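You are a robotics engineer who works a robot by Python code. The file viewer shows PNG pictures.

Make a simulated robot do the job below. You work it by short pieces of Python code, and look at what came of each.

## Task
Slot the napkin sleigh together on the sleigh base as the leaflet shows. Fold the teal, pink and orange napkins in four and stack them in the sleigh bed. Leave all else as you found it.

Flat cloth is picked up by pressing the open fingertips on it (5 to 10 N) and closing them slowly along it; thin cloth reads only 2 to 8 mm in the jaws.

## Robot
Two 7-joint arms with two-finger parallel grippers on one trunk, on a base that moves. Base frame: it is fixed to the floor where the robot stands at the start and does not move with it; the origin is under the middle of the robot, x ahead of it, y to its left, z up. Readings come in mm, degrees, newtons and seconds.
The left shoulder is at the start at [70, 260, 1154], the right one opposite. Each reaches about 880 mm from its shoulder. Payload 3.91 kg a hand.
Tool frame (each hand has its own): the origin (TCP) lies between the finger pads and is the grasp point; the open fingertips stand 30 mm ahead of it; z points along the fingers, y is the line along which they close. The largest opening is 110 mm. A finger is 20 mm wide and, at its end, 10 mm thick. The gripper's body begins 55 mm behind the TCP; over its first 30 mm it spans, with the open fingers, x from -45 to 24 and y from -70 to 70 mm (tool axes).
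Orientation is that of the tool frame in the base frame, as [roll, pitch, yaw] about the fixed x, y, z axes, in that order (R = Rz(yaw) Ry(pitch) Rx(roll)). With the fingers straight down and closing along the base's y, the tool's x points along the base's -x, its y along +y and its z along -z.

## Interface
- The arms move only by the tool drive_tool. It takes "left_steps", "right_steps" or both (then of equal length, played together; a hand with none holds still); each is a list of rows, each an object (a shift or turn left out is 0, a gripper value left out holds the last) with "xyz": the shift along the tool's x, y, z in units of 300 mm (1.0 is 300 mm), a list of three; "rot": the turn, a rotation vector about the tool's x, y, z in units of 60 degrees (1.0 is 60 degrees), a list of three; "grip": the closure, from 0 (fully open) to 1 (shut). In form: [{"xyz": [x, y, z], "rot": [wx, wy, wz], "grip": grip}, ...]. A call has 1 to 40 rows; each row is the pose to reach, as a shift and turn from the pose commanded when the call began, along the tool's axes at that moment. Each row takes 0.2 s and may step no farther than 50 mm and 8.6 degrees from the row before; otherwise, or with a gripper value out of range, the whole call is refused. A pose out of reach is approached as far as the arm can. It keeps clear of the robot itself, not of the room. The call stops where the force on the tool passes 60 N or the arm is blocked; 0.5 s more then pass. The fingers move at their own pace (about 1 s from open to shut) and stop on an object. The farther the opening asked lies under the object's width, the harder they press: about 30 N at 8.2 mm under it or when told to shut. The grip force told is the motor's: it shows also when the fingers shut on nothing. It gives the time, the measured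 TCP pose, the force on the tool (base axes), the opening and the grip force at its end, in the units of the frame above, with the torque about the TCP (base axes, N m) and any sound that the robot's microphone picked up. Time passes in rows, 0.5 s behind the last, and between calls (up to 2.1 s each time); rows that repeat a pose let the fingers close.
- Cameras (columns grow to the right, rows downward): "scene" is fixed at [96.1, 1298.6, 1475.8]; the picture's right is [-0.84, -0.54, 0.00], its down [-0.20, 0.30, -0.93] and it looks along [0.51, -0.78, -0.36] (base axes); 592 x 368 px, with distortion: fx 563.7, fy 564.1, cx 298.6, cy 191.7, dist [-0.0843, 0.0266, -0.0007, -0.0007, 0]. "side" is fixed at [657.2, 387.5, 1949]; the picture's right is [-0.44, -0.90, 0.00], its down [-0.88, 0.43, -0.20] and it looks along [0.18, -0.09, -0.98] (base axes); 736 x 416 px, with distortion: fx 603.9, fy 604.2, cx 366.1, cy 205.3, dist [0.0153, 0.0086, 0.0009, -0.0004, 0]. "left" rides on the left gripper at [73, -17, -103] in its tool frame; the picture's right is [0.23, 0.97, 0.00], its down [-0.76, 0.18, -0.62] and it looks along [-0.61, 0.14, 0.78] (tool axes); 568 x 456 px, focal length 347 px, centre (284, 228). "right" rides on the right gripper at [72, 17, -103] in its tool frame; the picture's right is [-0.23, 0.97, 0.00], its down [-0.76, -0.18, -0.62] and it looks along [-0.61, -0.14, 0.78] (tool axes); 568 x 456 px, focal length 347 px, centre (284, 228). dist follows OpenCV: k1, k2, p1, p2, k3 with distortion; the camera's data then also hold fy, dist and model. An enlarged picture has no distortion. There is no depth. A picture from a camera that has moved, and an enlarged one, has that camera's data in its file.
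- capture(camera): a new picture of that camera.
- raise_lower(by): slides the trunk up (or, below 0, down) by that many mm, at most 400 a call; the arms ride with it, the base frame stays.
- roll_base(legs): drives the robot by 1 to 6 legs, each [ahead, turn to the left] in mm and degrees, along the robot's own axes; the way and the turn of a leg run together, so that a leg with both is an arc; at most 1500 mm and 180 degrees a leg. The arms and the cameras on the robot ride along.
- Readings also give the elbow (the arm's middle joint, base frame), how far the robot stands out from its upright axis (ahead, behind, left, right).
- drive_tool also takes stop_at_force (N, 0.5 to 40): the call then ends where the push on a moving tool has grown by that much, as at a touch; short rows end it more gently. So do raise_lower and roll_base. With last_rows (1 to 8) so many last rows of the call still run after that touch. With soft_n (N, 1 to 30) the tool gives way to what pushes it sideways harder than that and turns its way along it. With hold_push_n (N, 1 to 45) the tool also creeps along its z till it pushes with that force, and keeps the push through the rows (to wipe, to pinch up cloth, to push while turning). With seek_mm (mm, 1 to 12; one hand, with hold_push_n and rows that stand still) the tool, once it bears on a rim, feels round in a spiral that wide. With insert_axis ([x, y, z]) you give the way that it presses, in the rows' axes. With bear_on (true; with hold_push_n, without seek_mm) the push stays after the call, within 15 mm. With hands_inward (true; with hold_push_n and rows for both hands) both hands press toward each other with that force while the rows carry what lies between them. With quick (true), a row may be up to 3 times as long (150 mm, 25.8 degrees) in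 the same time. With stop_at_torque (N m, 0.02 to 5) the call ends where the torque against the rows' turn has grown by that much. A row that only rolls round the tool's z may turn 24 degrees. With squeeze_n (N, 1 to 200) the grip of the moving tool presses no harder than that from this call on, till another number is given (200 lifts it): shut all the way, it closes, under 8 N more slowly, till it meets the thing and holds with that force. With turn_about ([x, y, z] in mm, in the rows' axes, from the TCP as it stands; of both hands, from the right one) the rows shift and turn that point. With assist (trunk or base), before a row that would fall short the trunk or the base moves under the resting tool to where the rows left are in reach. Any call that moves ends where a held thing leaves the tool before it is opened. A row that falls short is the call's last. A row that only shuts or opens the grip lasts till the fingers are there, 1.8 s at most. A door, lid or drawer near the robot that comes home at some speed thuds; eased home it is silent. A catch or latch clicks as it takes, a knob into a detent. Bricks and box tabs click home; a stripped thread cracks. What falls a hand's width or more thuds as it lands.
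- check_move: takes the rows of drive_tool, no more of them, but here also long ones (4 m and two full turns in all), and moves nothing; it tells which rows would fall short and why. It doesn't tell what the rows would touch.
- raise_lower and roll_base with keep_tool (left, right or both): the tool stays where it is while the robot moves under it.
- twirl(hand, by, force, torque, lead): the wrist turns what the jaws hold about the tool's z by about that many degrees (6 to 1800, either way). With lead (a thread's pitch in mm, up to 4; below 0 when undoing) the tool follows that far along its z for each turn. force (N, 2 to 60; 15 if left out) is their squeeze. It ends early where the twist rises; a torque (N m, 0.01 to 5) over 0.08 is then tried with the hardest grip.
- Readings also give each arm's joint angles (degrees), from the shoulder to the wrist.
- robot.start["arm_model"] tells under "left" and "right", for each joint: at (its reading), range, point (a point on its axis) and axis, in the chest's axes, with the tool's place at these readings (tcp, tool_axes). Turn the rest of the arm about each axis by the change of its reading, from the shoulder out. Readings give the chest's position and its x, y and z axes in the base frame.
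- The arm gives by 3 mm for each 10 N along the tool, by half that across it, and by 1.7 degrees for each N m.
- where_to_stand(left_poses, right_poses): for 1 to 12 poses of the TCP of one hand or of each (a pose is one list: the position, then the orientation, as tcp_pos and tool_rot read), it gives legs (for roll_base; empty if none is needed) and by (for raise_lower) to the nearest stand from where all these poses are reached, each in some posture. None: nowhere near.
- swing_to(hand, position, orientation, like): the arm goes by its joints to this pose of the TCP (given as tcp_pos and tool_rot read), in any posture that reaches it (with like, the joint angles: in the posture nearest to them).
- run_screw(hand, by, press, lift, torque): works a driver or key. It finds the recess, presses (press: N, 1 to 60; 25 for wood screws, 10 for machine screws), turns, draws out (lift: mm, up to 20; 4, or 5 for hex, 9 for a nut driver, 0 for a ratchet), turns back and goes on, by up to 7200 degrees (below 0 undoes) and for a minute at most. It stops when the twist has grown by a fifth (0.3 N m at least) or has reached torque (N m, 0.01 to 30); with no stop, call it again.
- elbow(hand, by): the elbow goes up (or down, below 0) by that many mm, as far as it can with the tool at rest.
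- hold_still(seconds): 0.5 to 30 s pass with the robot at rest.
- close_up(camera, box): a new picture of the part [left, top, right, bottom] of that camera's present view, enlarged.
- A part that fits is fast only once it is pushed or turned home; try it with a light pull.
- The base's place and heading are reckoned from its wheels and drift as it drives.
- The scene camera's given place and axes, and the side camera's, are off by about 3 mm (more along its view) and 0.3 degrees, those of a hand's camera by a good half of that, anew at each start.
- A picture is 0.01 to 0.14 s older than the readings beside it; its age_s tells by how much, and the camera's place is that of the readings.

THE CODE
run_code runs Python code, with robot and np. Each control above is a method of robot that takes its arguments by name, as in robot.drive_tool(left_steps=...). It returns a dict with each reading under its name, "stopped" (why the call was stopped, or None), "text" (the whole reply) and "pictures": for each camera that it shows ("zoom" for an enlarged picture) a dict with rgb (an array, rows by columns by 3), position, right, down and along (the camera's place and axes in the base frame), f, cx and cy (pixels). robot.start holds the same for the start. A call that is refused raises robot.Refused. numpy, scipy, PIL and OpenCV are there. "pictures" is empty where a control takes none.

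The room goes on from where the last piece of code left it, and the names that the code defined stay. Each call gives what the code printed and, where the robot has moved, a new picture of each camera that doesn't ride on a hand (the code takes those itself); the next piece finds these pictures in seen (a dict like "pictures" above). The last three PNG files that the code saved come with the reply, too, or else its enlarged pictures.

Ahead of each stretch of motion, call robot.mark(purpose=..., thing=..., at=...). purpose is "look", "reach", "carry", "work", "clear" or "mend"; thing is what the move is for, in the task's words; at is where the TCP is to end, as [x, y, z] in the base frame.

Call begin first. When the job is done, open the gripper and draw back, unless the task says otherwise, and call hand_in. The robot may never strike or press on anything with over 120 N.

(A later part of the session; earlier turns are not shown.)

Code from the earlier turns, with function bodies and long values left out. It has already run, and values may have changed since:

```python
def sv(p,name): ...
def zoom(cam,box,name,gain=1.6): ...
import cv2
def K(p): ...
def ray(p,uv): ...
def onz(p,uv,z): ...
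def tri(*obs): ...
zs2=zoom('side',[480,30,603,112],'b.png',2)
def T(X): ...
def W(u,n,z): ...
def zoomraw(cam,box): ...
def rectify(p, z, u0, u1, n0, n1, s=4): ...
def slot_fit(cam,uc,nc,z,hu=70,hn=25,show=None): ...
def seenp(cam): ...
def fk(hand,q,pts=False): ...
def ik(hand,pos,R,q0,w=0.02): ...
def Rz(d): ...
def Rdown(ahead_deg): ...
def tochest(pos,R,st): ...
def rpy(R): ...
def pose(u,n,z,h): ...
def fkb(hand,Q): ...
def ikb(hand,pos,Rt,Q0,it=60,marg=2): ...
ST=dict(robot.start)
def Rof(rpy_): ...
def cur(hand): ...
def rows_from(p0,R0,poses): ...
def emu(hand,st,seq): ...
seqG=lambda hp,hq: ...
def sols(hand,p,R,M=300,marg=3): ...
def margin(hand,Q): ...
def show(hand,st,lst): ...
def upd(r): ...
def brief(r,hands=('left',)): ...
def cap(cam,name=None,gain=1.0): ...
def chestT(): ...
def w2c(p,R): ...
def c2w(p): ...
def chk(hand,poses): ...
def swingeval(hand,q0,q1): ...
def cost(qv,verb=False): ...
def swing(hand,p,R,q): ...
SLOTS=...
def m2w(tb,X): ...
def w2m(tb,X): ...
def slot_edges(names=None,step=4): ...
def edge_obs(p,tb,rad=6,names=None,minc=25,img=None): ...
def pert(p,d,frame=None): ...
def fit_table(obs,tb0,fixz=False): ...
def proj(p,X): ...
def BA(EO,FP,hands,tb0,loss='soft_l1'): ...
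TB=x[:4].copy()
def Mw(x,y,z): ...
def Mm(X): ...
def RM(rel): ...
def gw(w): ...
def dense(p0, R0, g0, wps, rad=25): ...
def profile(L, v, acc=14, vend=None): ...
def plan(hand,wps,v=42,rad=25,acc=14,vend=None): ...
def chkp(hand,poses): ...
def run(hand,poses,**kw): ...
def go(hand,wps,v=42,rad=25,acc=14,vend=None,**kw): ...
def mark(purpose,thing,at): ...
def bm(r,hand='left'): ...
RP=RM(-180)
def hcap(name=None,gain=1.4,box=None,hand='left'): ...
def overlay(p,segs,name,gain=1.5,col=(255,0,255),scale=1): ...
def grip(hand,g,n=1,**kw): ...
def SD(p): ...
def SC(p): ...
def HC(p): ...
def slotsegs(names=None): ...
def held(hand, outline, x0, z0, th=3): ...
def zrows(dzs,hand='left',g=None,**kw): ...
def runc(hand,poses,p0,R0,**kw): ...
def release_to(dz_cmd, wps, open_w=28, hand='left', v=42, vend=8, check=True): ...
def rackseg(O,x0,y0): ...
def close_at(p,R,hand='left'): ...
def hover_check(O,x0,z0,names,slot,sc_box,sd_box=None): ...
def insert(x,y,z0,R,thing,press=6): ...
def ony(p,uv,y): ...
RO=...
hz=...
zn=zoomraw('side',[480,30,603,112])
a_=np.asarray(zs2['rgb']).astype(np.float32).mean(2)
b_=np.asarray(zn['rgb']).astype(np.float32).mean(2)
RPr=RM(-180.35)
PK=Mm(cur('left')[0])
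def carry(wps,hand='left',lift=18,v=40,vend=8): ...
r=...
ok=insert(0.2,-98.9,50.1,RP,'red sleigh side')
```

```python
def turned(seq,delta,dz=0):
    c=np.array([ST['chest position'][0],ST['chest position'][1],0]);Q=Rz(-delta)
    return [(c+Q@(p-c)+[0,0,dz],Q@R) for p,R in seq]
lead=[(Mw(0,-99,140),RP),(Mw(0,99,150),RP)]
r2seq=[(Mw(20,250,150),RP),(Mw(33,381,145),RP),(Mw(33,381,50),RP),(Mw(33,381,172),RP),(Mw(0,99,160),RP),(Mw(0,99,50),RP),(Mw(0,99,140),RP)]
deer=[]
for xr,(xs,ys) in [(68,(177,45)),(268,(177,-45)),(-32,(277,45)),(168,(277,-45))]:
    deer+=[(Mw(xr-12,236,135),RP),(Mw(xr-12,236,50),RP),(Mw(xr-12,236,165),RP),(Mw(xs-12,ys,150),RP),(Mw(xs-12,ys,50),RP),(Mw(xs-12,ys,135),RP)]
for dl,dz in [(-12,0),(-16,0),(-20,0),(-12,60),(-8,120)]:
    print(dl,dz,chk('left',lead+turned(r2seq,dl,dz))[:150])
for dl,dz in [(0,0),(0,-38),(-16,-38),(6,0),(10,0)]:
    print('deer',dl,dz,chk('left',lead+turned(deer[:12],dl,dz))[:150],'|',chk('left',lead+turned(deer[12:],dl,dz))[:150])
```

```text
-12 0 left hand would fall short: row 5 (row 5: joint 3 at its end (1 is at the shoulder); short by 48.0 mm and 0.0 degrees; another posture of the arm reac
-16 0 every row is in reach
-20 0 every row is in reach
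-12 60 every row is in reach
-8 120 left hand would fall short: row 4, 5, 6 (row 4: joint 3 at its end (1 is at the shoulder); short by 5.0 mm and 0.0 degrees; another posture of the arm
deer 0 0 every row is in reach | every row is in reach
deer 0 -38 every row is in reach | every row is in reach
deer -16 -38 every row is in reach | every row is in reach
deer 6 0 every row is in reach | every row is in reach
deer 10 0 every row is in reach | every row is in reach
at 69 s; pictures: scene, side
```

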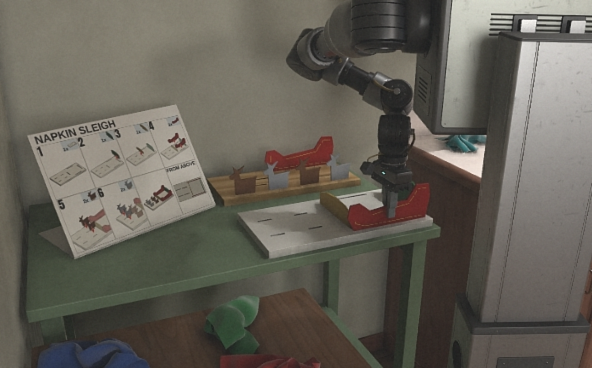

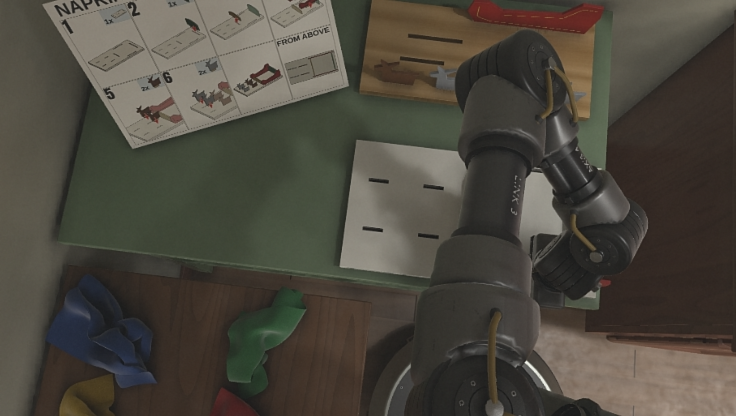

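```python
for dl,dz in [(-18,0),(-18,-38)]:
    print('deer',dl,dz,chk('left',lead+turned(deer[:12],dl,dz))[:150],'|',chk('left',lead+turned(deer[12:],dl,dz))[:150],'|',chk('left',lead+turned(r2seq,dl,dz))[:150])
mark('reach','second red sleigh side',Mw(33,381,50))
r=release_to(6.9,[(Mw(0.3,-99.8,140),RP),(Mw(20,150,165),RP)],vend=14)
bm(r)
r=upd(robot.roll_base(legs=[[0,-18]],keep_tool='left'));bm(r);print(r['robot x, y, heading'])
H2=zoomraw('left',[0,0,568,330]);overlay(HC(H2),slotsegs()+rackseg(RO,32.9,380.9),'a.png',scale=1.5,gain=1.3)
```

```text
deer -18 0 left hand would fall short: row 12, 13, 14 (row 12: joint 4 at its end (1 is at the shoulder); short by 40.0 mm and 0.0 degrees; the last pose is in r | every row is in reach | every row is in reach
deer -18 -38 every row is in reach | every row is in reach | left hand would fall short: row 5 (row 5: joint 3 at its end (1 is at the shoulder); short by 11.0 mm and 0.0 degrees; another posture of the arm reac
t=72.7 stop=None M[ 21.16 151.61 165.02] rpy[179.9   0.1  56.7] F[ 0.14  0.03 -0.1 ] Tq[-0.01  0.    0.  ] w28.3 g0.1 q[  95   37 -116   98  -67    1   84] chest1390.6 {"left joints allow a turn about the tool's z of": [260.0, -90.0]}
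t=76.2 stop=None M[ 17.5  151.51 164.82] rpy[180.    0.1  56.3] F[ 0.   0.  -0.2] Tq[ 0.   -0.01  0.  ] w28.3 g0.0 q[  98   66 -119  115  -69   -6   89] chest1391.1 
[298.6, 264.4, -75.1]
at 76 s; pictures: scene, side, a.png
```

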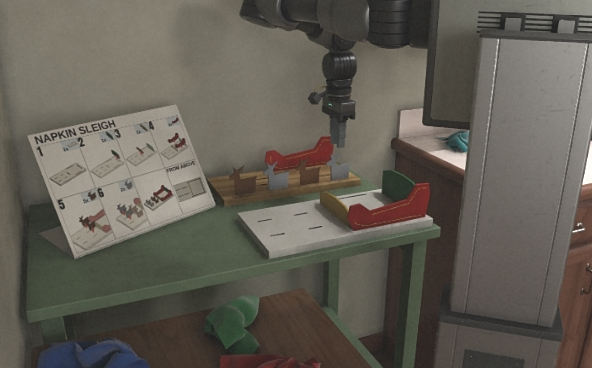

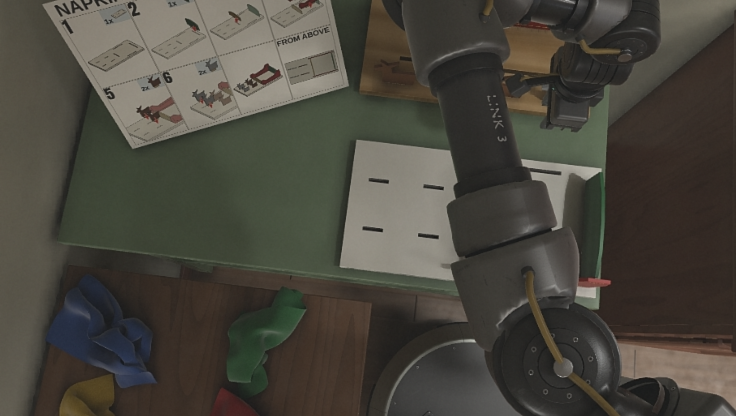

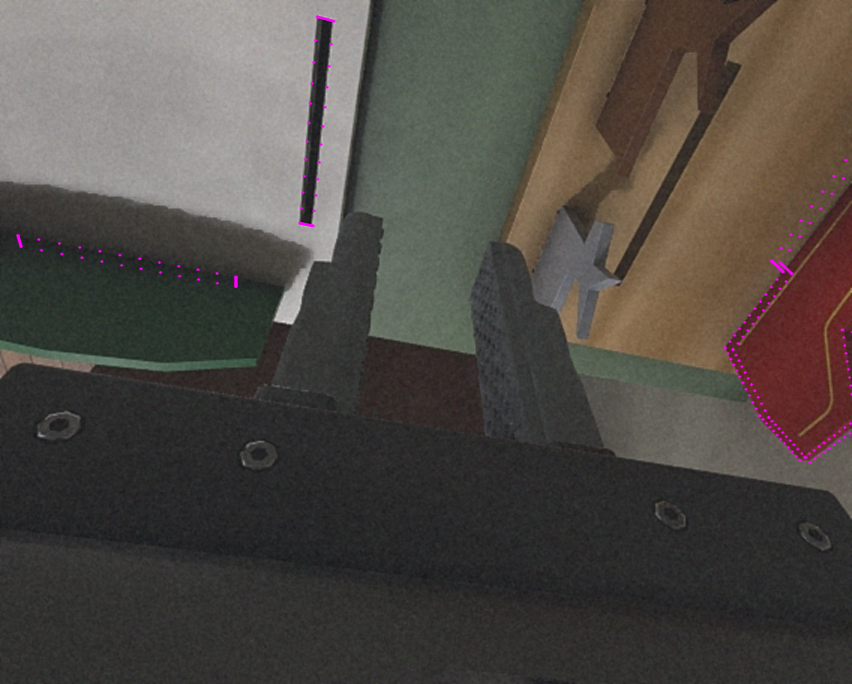

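```python
e=edge_obs(HC(H2),TB,4,['rF'],10);tb1,er=fit_table([(HC(H2),e)],TB,fixz=True);print(Mm(m2w(tb1,[0,99,0])[0]),tb1[3]-TB[3],er,len(e[0]))
ps=plan('left',[(Mw(32.7,381,150),RPr),(Mw(32.7,381,50),RPr)],v=40,vend=8)
t=chkp('left',ps);print(t)
if 'every' in t:
    r=run('left',ps);bm(r)
    hz=zoomraw('left',[160,0,420,290]);overlay(HC(hz),rackseg(RO,32.9,381),'a.png',scale=1.5)
```

```text
[ 0.14 98.58  0.  ] -0.08592418300128912 0.1684868933917198 58
every row is in reach
t=78.9 stop=None M[ 32.86 380.76  50.22] rpy[180.    0.1  56.2] F[0.03 0.22 0.  ] Tq[0.02 0.02 0.01] w28.3 g0.0 q[  73   35 -133   20  -50   41   48] chest1390.8 {"left joints allow a turn about the tool's z of": [230.0, -120.0]}
at 79 s; pictures: scene, side, a.png
```

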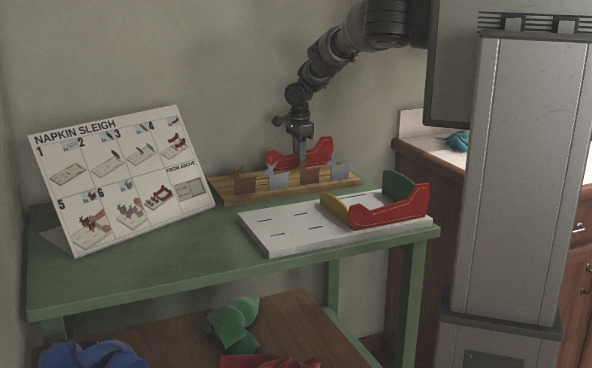

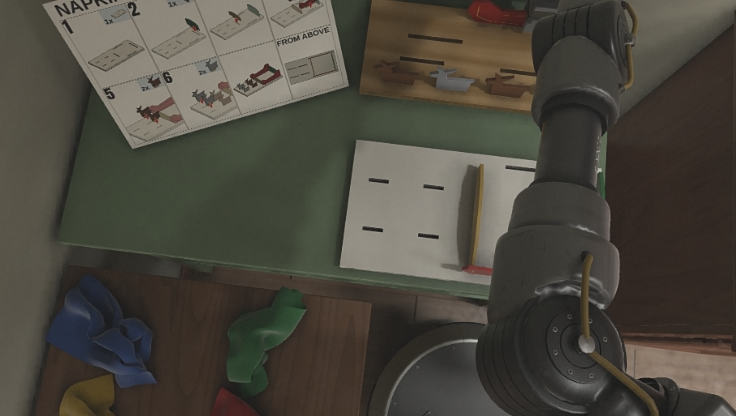

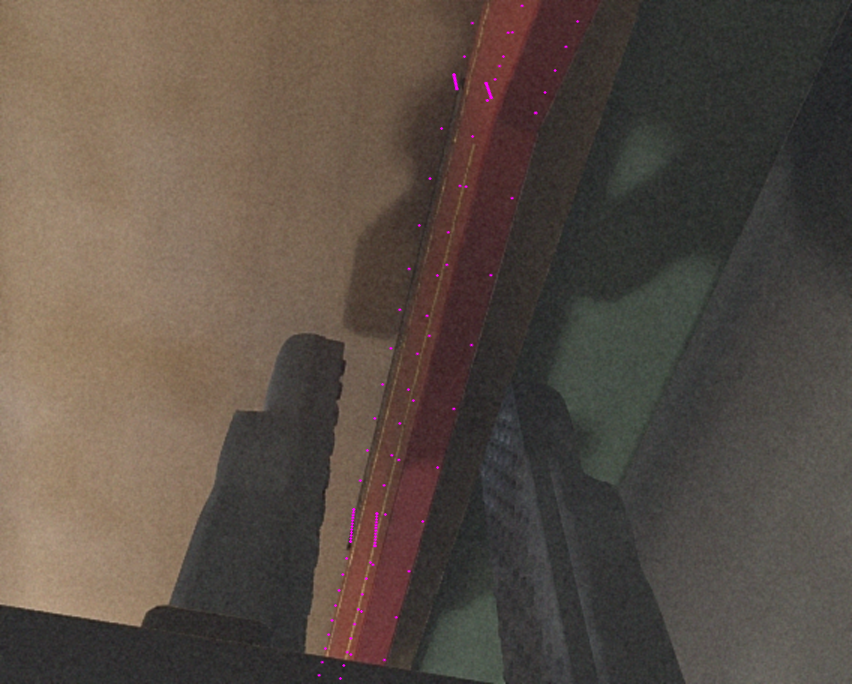

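```python
r=close_at(Mw(32.6,381.4,50),RPr);bm(r)
PK=Mm(cur('left')[0]);print(PK)
mark('carry','second red sleigh side',Mw(0,99,50))
if abs(r['left_width']-5.3)<1:
    r=carry([(Mw(PK[0],PK[1],170),RPr),(Mw(12,180,170),RP),(Mw(0,99,140),RP),(Mw(0,99,110),RP),(Mw(0,99,78),RP)])
    if r: hover_check(RO,32.6-PK[0],PK[2]-0.2,['rF'],'rF',[310,152,409,214],[480,130,620,210])
```

```text
t=79.7 stop=None M[ 32.94 381.07  50.02] rpy[180.    0.1  56.2] F[0.11 0.17 0.  ] Tq[ 0.04  0.   -0.01] w5.3 g30.5 q[  73   35 -134   20  -49   41   48] chest1390.8 {'left_mean force': [0.13, -0.07, 0.13], 'right_mean force': [-0.1, -0.01, 0.08], "left joints allow a turn about the tool's z of": [230.0, -120.0]}
[ 32.94 381.07  50.02]
20 every row is in reach
t=84.2 stop=None M[-0.24 99.21 77.72] rpy[180.   -0.2  56.2] F[ 0.   0.  -0.6] Tq[ 0.   -0.01  0.01] w5.3 g30.3 q[  78   60 -113  115  -62  -19   93] chest1391.8 {"left joints allow a turn about the tool's z of": [270.0, -80.0]}
slot by hand cam [ 0.72 99.24  0.  ] yaw 0.10944635403635772 0.09969930016792378 20
at 84 s; pictures: scene, side, a.png, b.png, c.png
```

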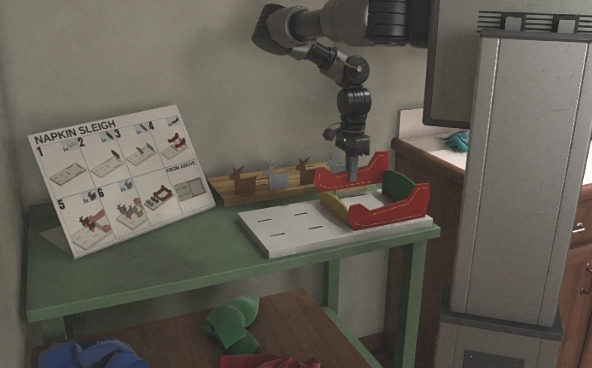

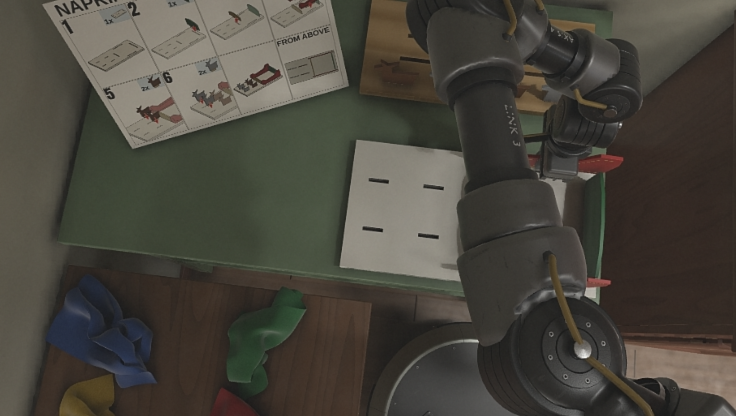

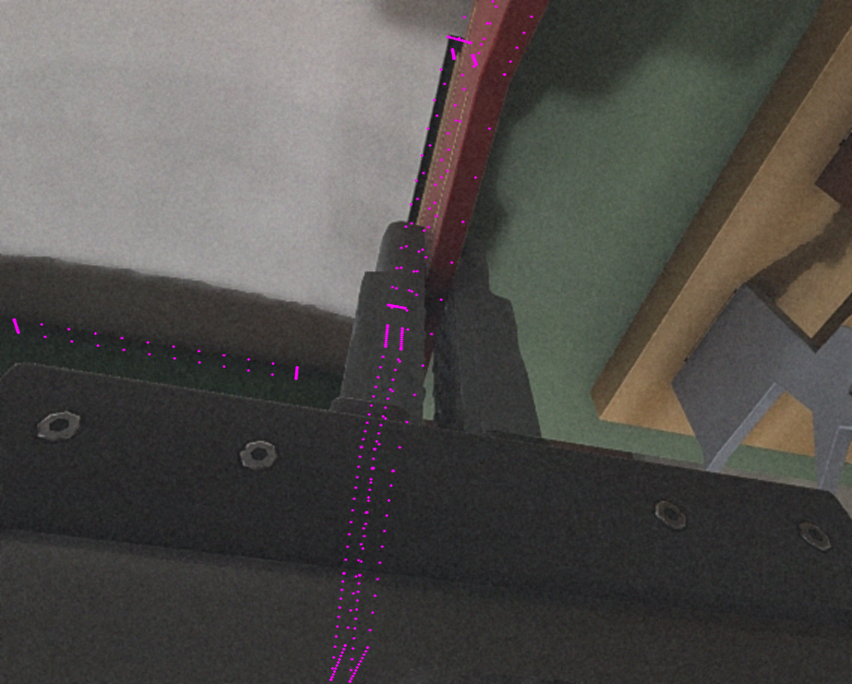

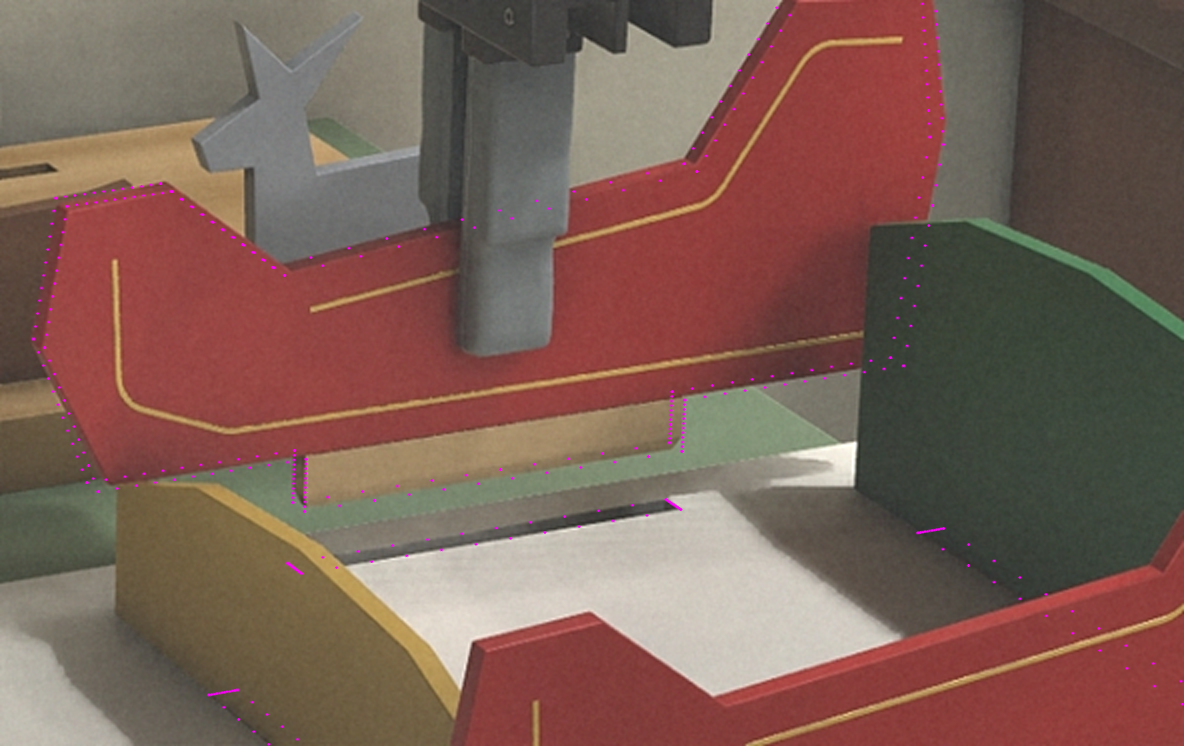

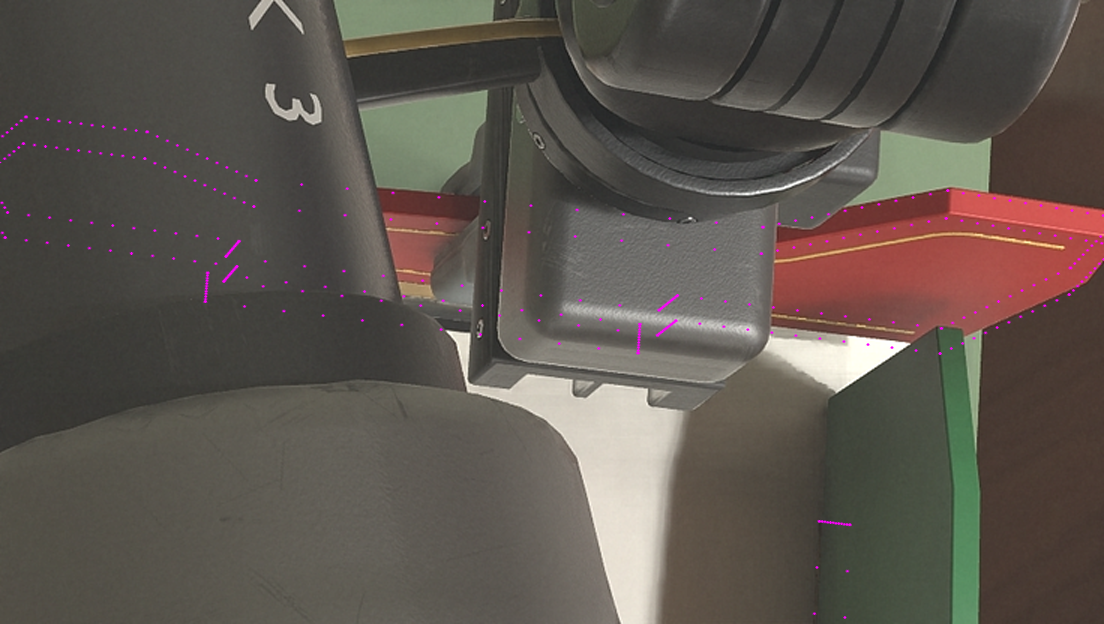

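```python
ok=insert(0.4,98.8,49.8,RP,'second red sleigh side');print(ok)
zoom('scene',[300,150,445,240],'c.png',1.7)
DO=[(18,0),(24,0),(25,48),(39,49),(40,57),(24,65),(29,84),(15,72),(-3.5,84),(10,61),(7.5,45),(-28,45.5),(-40,48.5),(-36,39),(-33.6,0),(-18,0),(-18,-13),(18,-13),(18,0)]
zc=zoomraw('scene',[225,150,324,212]);overlay(SC(zc),sum([rackseg(DO,x,235.9+1.0+0.006*(x-33)) for x in (268.2,168.3,68.3)],[]),'a.png',scale=2)
zs=zoomraw('side',[355,45,478,115]);overlay(SD(zs),sum([rackseg(DO,x,235.9+1.0+0.006*(x-33)) for x in (268.2,168.3,68.3)],[]),'b.png',scale=1.5,gain=2.5)
```

```text
t=86.0 stop=None M[ 0.46 98.27 50.92] rpy[-179.9   -0.2   56.7] F[ 1.17 -1.49  3.5 ] Tq[ 0.08  0.05 -0.03] w5.3 g29.9 q[  74   59 -113  111  -58  -20   90] chest1391.8 {"left joints allow a turn about the tool's z of": [260.0, -80.0]}
t=86.7 stop=None M[ 0.46 97.91 49.82] rpy[179.9   0.   56.6] F[ 0.61 -0.53 16.1 ] Tq[ 0.3  -0.14  0.02] w5.3 g30.0 q[  74   59 -113  111  -58  -20   90] chest1392.0 {"left joints allow a turn about the tool's z of": [260.0, -80.0]}
True
at 87 s; pictures: scene, side, c.png, a.png, b.png
```

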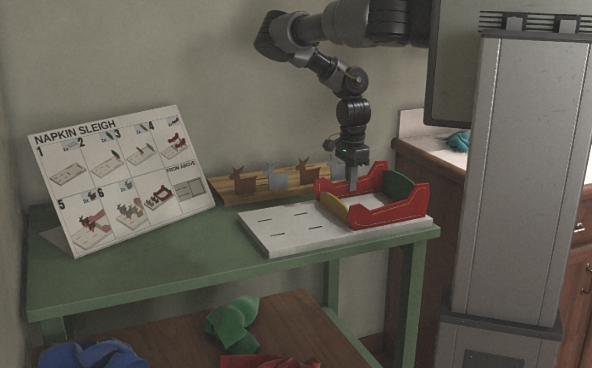

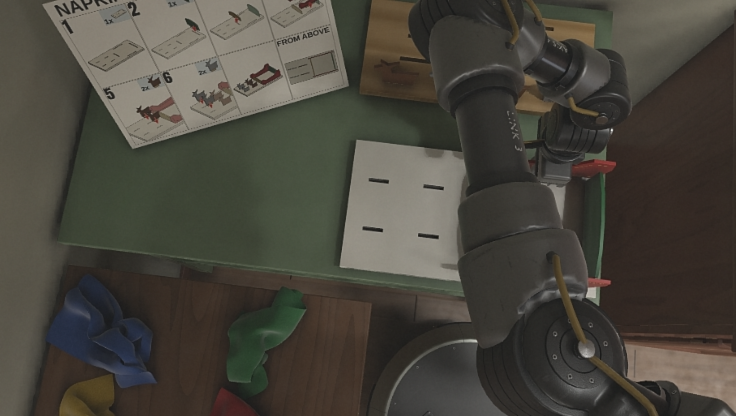

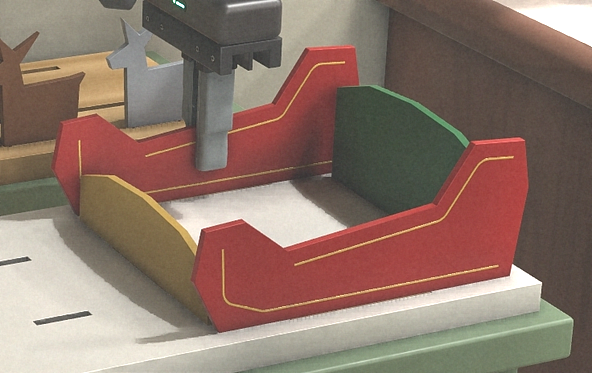

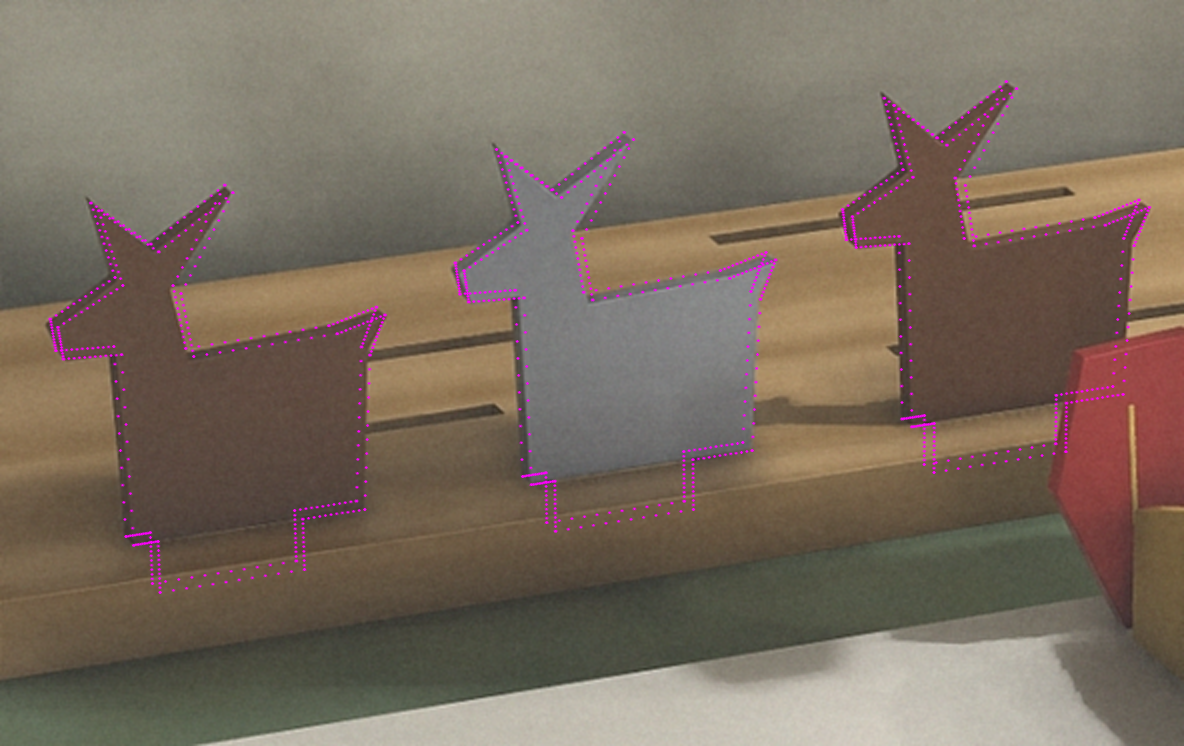

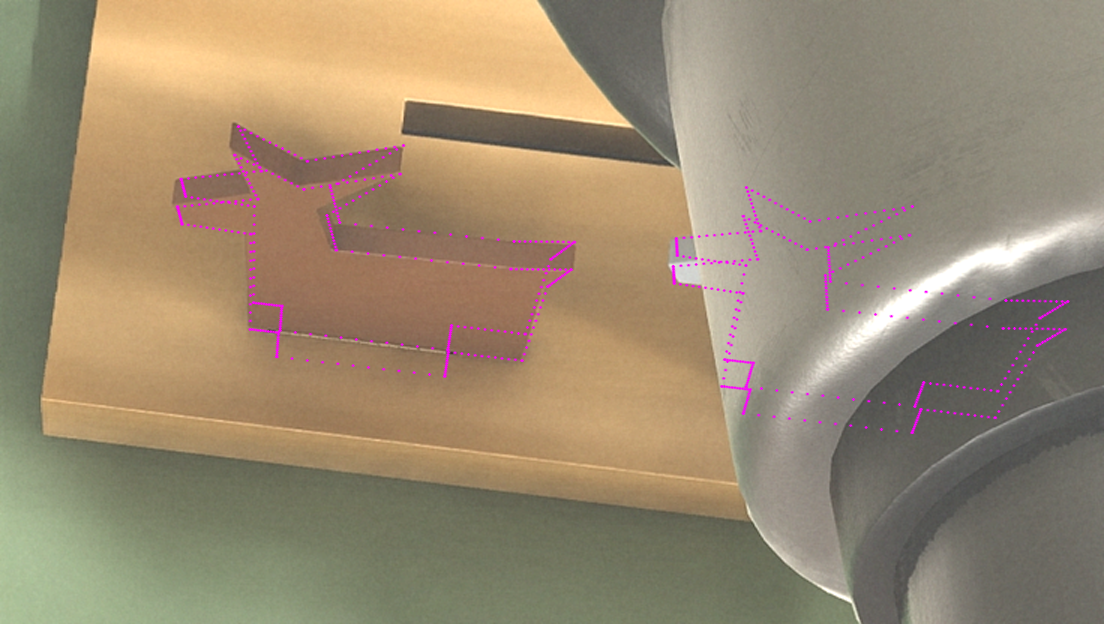

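```python
def dy(x): return 235.9+1.0+0.006*(x-33)
DX={'b1':268.4,'g1':168.5,'b2':68.5,'g2':-31.5}
mark('reach','brown reindeer',Mw(DX['b2']-10,dy(58),46))
p,R=cur('left');g=gw(28)
r=runc('left',[(p-[0,0,2.5],R,1.0),(p,R,g),(p,R,g)],p-[0,0,6.9],R)
r=upd(robot.raise_lower(by=float(r['trunk travel left (down, up)'][1]-1)));bm(r)
def to_deer(k,first):
    x=DX[k]-10
    return [first,(Mw(x,dy(x),138),RPr),(Mw(x,dy(x),46),RPr)]
ps=plan('left',to_deer('b2',(Mw(0.4,98.3,138),RP)),v=40,vend=8);t=chkp('left',ps);print(t)
if 'every' in t:
    r=run('left',ps);bm(r)
    hz=zoomraw('left',[160,0,420,290]);overlay(HC(hz),rackseg(DO,DX['b2'],dy(DX['b2'])),'a.png',scale=1.5)
```

```text
t=89.0 stop=None M[ 0.04 99.27 87.42] rpy[-180.     0.    56.6] F[-0.08  0.06 -0.1 ] Tq[0.01 0.   0.  ] w28.3 g0.0 q[  76   59 -115  112  -57  -20   90] chest1428.9 
every row is in reach
t=91.7 stop=None M[ 59.57 237.12  46.62] rpy[-179.7    0.1   56.1] F[-0.03  0.14 -0.1 ] Tq[0.01 0.01 0.  ] w28.3 g0.1 q[  72   60 -115   79  -49   -1   62] chest1427.4 {"left joints allow a turn about the tool's z of": [240.0, -120.0]}
at 92 s; pictures: scene, side, a.png
```

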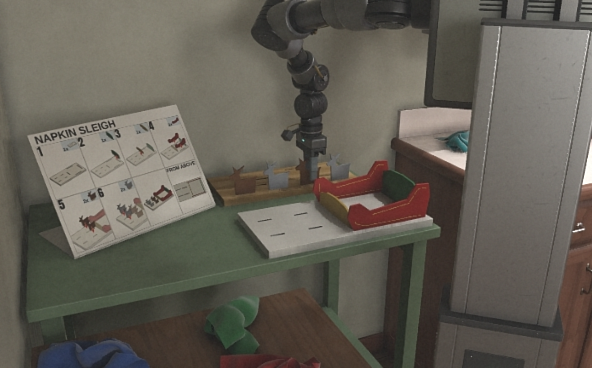

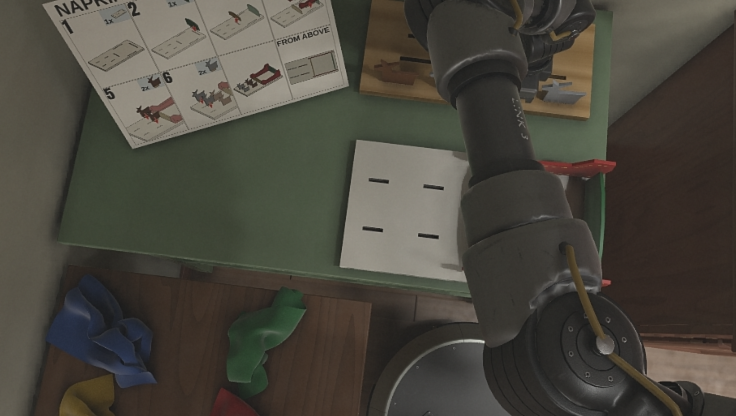

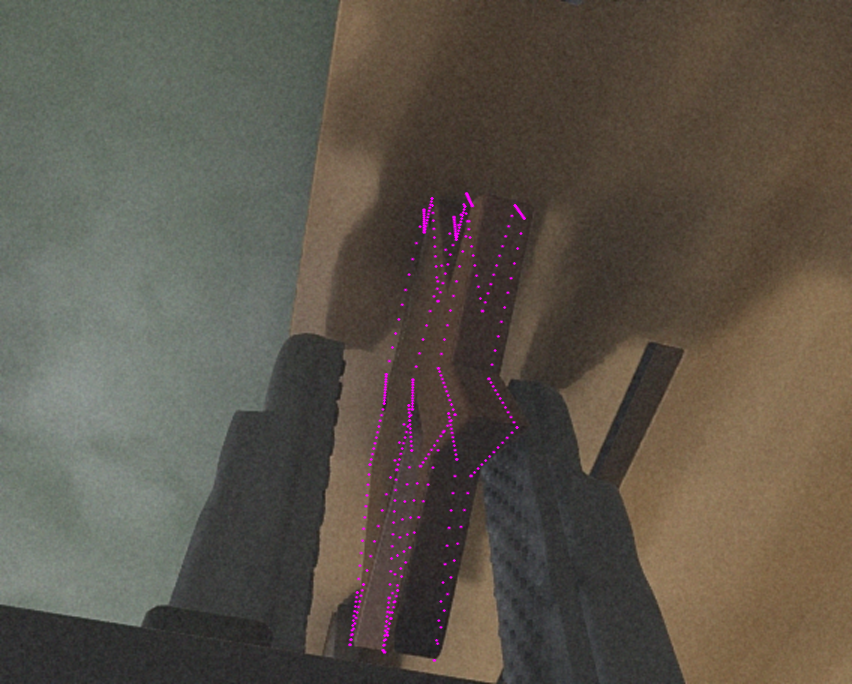

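```python
r=close_at(Mw(58.7,237.9,46),RPr);bm(r)
PK=Mm(cur('left')[0]);print(PK);off=DX['b2']+0.2-PK[0]
mark('carry','brown reindeer',Mw(177-off,-45,46))
if abs(r['left_width']-5.3)<1:
    r=carry([(Mw(PK[0],PK[1],138),RPr),(Mw(160,140,138),RP),(Mw(177-off,-45,108),RP),(Mw(177-off,-45,73),RP)])
    if r: hover_check(DO,off,PK[2]-0.2,['bN','bF'],'bN',[270,185,369,247])
```

```text
t=92.8 stop=None M[ 58.19 237.2   45.42] rpy[179.7  -0.2  56.1] F[-0.14 -0.75  0.2 ] Tq[ 0.02  0.04 -0.01] w5.3 g30.1 q[  72   60 -115   79  -49   -2   62] chest1427.4 {'left_mean force': [-0.57, 0.21, 0.07], 'right_mean force': [-0.21, -0.04, -0.01], "left joints allow a turn about the tool's z of": [240.0, -120.0]}
[ 58.19 237.2   45.42]
19 every row is in reach
t=97.1 stop=None M[166.23 -45.14  73.02] rpy[180.    0.   56.6] F[-0.17  0.11  0.  ] Tq[ 0.03 -0.01  0.01] w5.3 g29.6 q[  56   81 -123  132  -32  -43   70] chest1429.7 {"left joints allow a turn about the tool's z of": [240.0, -100.0]}
slot by hand cam [178.01 -44.26   0.  ] yaw -0.054440060382091815 0.18709053853305257 42
at 97 s; pictures: scene, side, a.png, b.png
```

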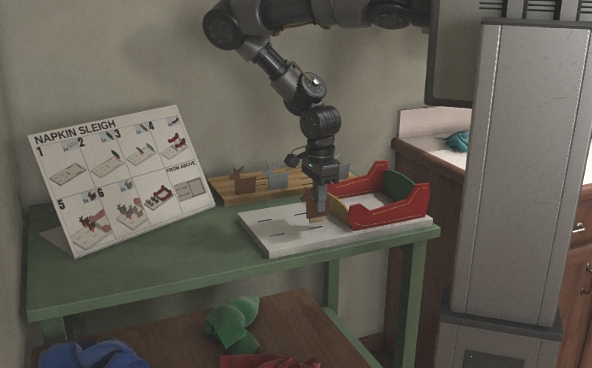

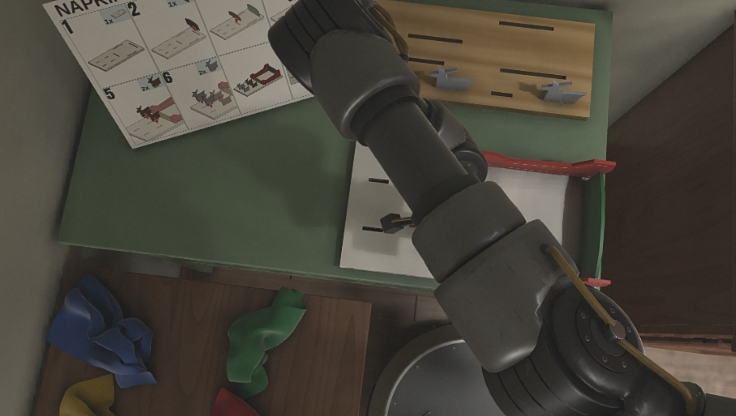

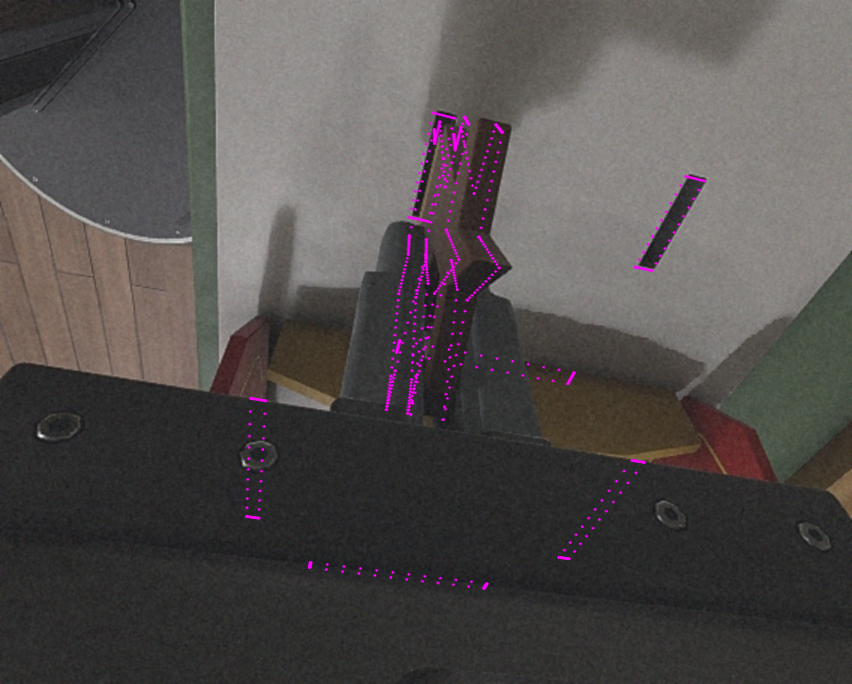

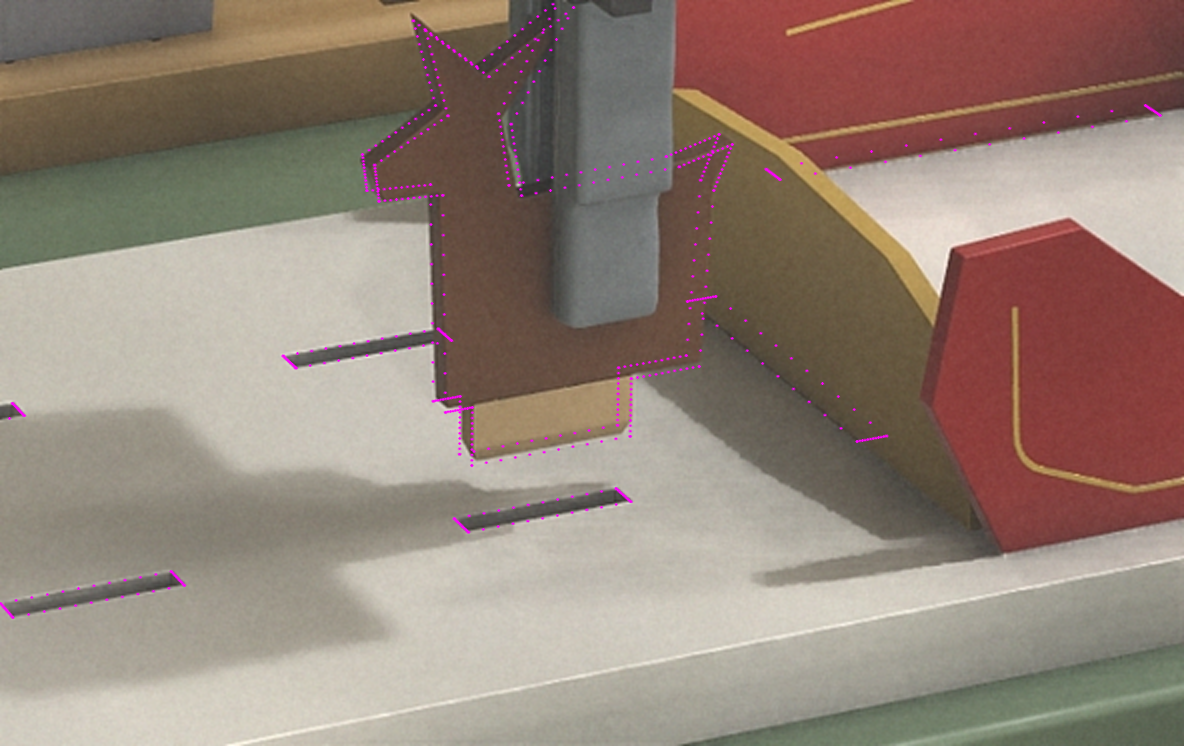

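```python
ok=insert(177.5-off,-45.1,PK[2]-0.1,RP,'brown reindeer');print(ok)
def next_deer(k,name):
    p=Mm(cur('left')[0]);x=DX[k]-10;y=dy(x)+0.6
    mark('reach',name,Mw(x,y,46))
    r=release_to(6.9,[(Mw(p[0],p[1],134),RP),(Mw(x,y,138),RPr),(Mw(x,y,46),RPr)])
    if r:
        bm(r);hz=zoomraw('left',[160,0,420,290]);overlay(HC(hz),rackseg(DO,DX[k],y),'a.png',scale=1.5)
    return r
if ok: r=next_deer('b1','second brown reindeer')
```

```text
t=98.9 stop=None M[167.37 -45.41  45.82] rpy[-179.9    0.    56.6] F[ 0.64 -0.66  3.5 ] Tq[0.07 0.05 0.01] w5.3 g29.7 q[  52   78 -124  127  -25  -42   67] chest1429.7 {"left joints allow a turn about the tool's z of": [240.0, -100.0]}
t=99.6 stop=None M[167.2  -45.66  45.32] rpy[179.9  -0.1  56.6] F[ 2.35  2.28 23.6 ] Tq[-0.22  0.14 -0.03] w5.3 g29.8 q[  51   78 -124  127  -25  -42   67] chest1430.0 {"left joints allow a turn about the tool's z of": [240.0, -100.0]}
True
t=104.2 stop=None M[258.15 239.55  44.92] rpy[-179.9    0.2   56.1] F[-0.08  0.06  0.1 ] Tq[ 0.01 -0.01  0.  ] w28.3 g0.1 q[  61   77 -111   73  -40    7   42] chest1430.6 {"left joints allow a turn about the tool's z of": [220.0, -130.0]}
at 104 s; pictures: scene, side, a.png
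```

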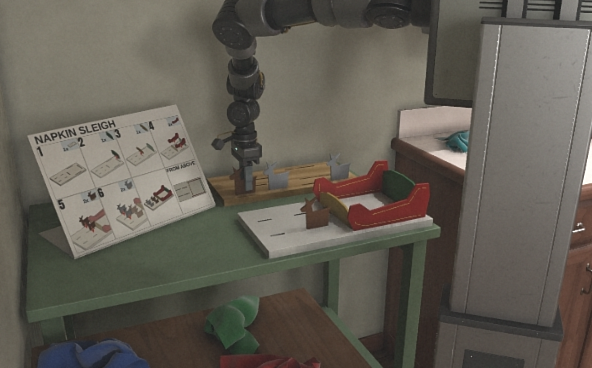

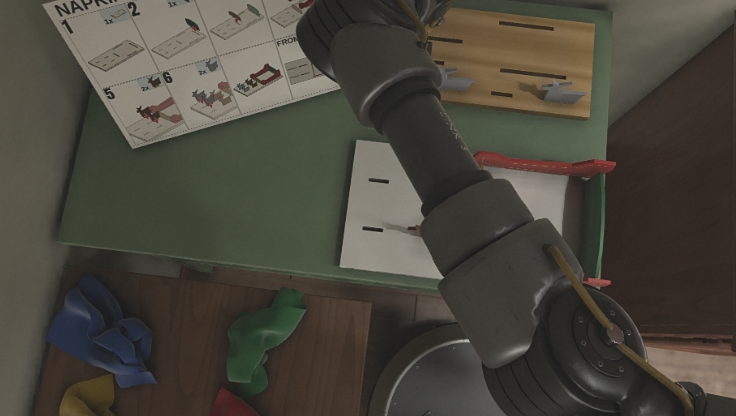

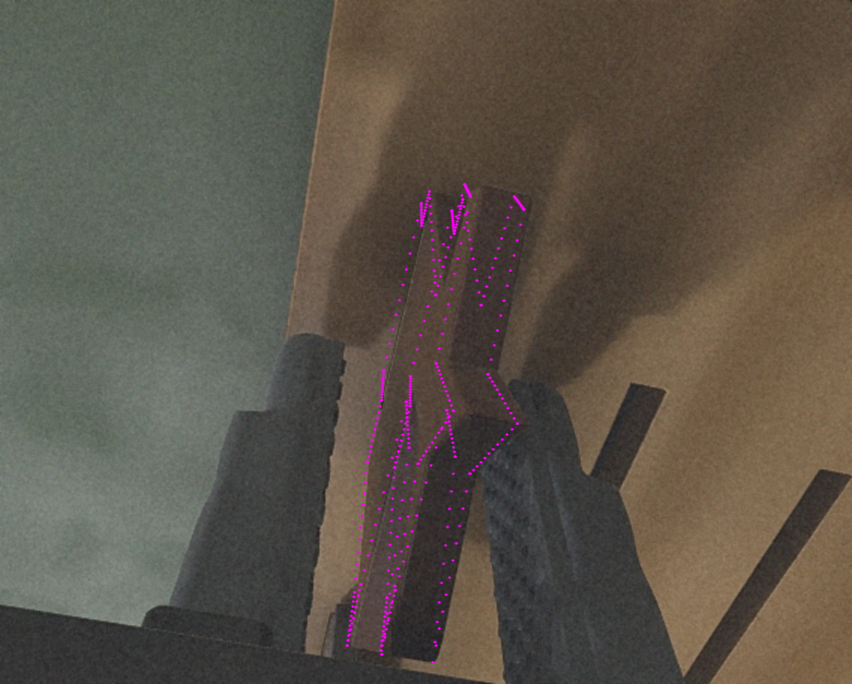

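```python
def take_deer(k,name,slot,via,box):
    x=DX[k]-10;y=dy(x)+0.6
    r=close_at(Mw(x,y,45.5),RPr);bm(r)
    PK=Mm(cur('left')[0]);off=DX[k]+0.2-PK[0];xs,ys=SLOTS[slot][:2]
    mark('carry',name,Mw(xs-off,ys,46))
    assert abs(r['left_width']-5.3)<1
    r=carry([(Mw(PK[0],PK[1],via[0]),RPr)]+[(Mw(*v),RP) for v in via[1:]]+[(Mw(xs+0.4-off,ys,108),RP),(Mw(xs+0.4-off,ys,73),RP)])
    if r: hover_check(DO,off,PK[2]-0.2,[slot],slot,box)
    return PK,off
PK,off=take_deer('b1','second brown reindeer','bF',[112,(230,160,112)],[255,165,354,227])
```

```text
t=105.0 stop=None M[257.32 239.38  45.72] rpy[-179.9    0.2   56.1] F[-0.06 -0.08  0.  ] Tq[0.04 0.03 0.01] w5.3 g29.9 q[  61   77 -111   73  -40    7   42] chest1430.6 {'left_mean force': [-0.2, -0.04, 0.04], 'right_mean force': [-0.12, 0.08, 0.01], "left joints allow a turn about the tool's z of": [220.0, -130.0]}
16 every row is in reach
t=108.7 stop=None M[166.19  44.61  72.62] rpy[179.8  -0.2  56.1] F[-0.19  0.25 -0.2 ] Tq[0.04 0.01 0.  ] w5.3 g30.1 q[  61   83 -115  121  -42  -28   68] chest1428.8 {"left joints allow a turn about the tool's z of": [240.0, -100.0]}
slot by hand cam [177.99  45.63   0.  ] yaw 0.34766040338676873 0.09725663761356712 16
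at 109 s; pictures: scene, side, a.png, b.png
```

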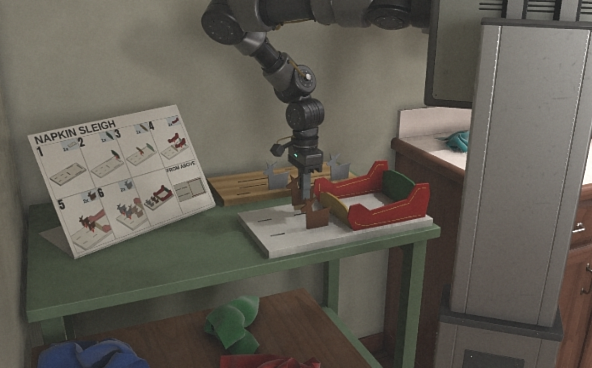

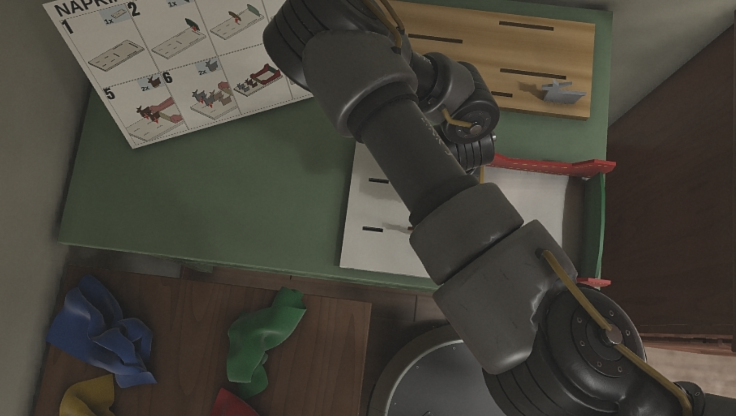

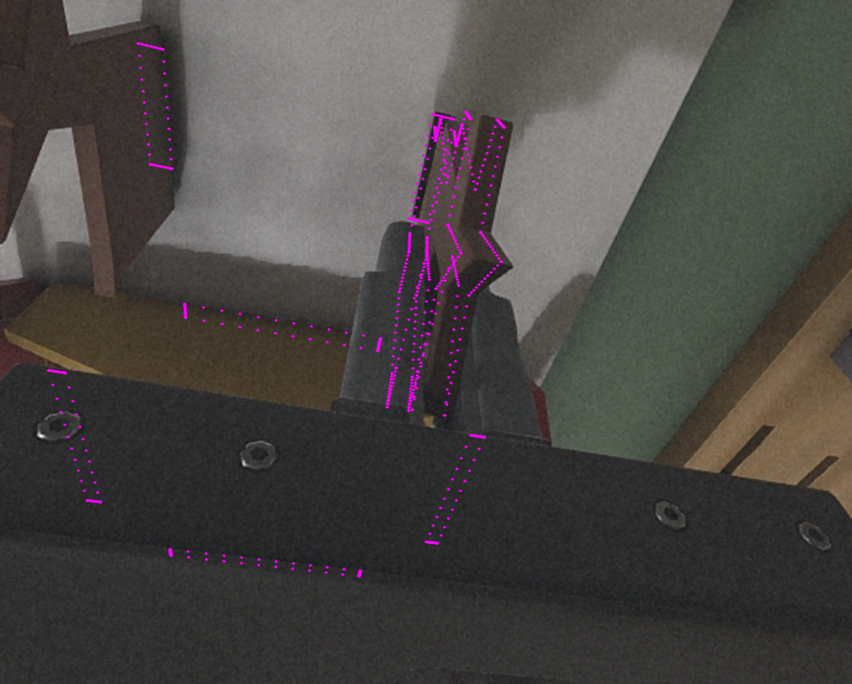

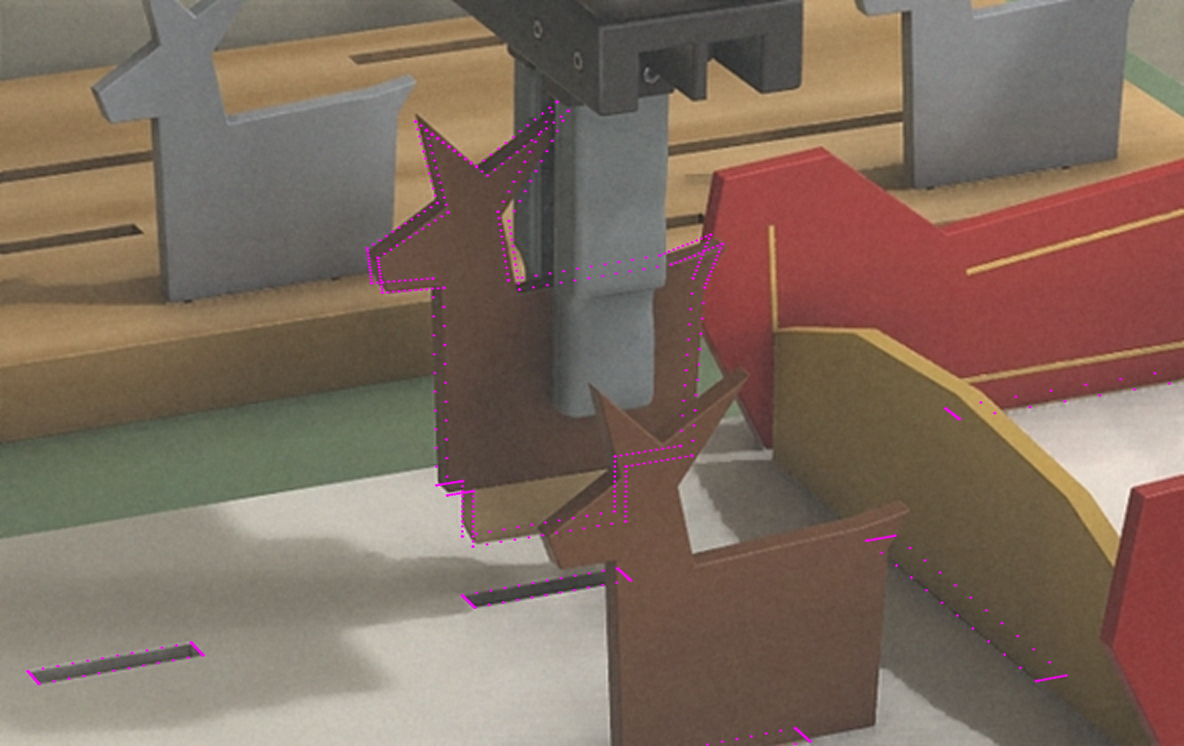

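```python
ok=insert(177.5-off,44.8,PK[2]-0.1,RP,'second brown reindeer');print(ok)
if ok: r=next_deer('g1','grey reindeer')
```

```text
t=110.6 stop=None M[166.8   44.45  45.42] rpy[-179.9    0.3   56.6] F[-0.33  0.22  3.4 ] Tq[-0.08  0.04 -0.02] w5.3 g29.5 q[  57   80 -116  116  -35  -27   65] chest1429.0 {"left joints allow a turn about the tool's z of": [240.0, -100.0]}
t=111.3 stop=None M[166.78  44.23  45.42] rpy[179.8   0.3  56.7] F[ 0.58  1.78 20.5 ] Tq[-0.15  0.06 -0.07] w5.3 g29.9 q[  57   80 -116  116  -35  -27   65] chest1429.3 {"left joints allow a turn about the tool's z of": [240.0, -100.0]}
True
t=115.1 stop=None M[159.14 238.93  44.52] rpy[-179.8   -0.2   56.1] F[-0.08  0.06  0.1 ] Tq[0.01 0.   0.  ] w28.3 g0.1 q[  64   70 -107   78  -47    0   50] chest1428.9 {"left joints allow a turn about the tool's z of": [230.0, -130.0]}
at 115 s; pictures: scene, side, a.png
```

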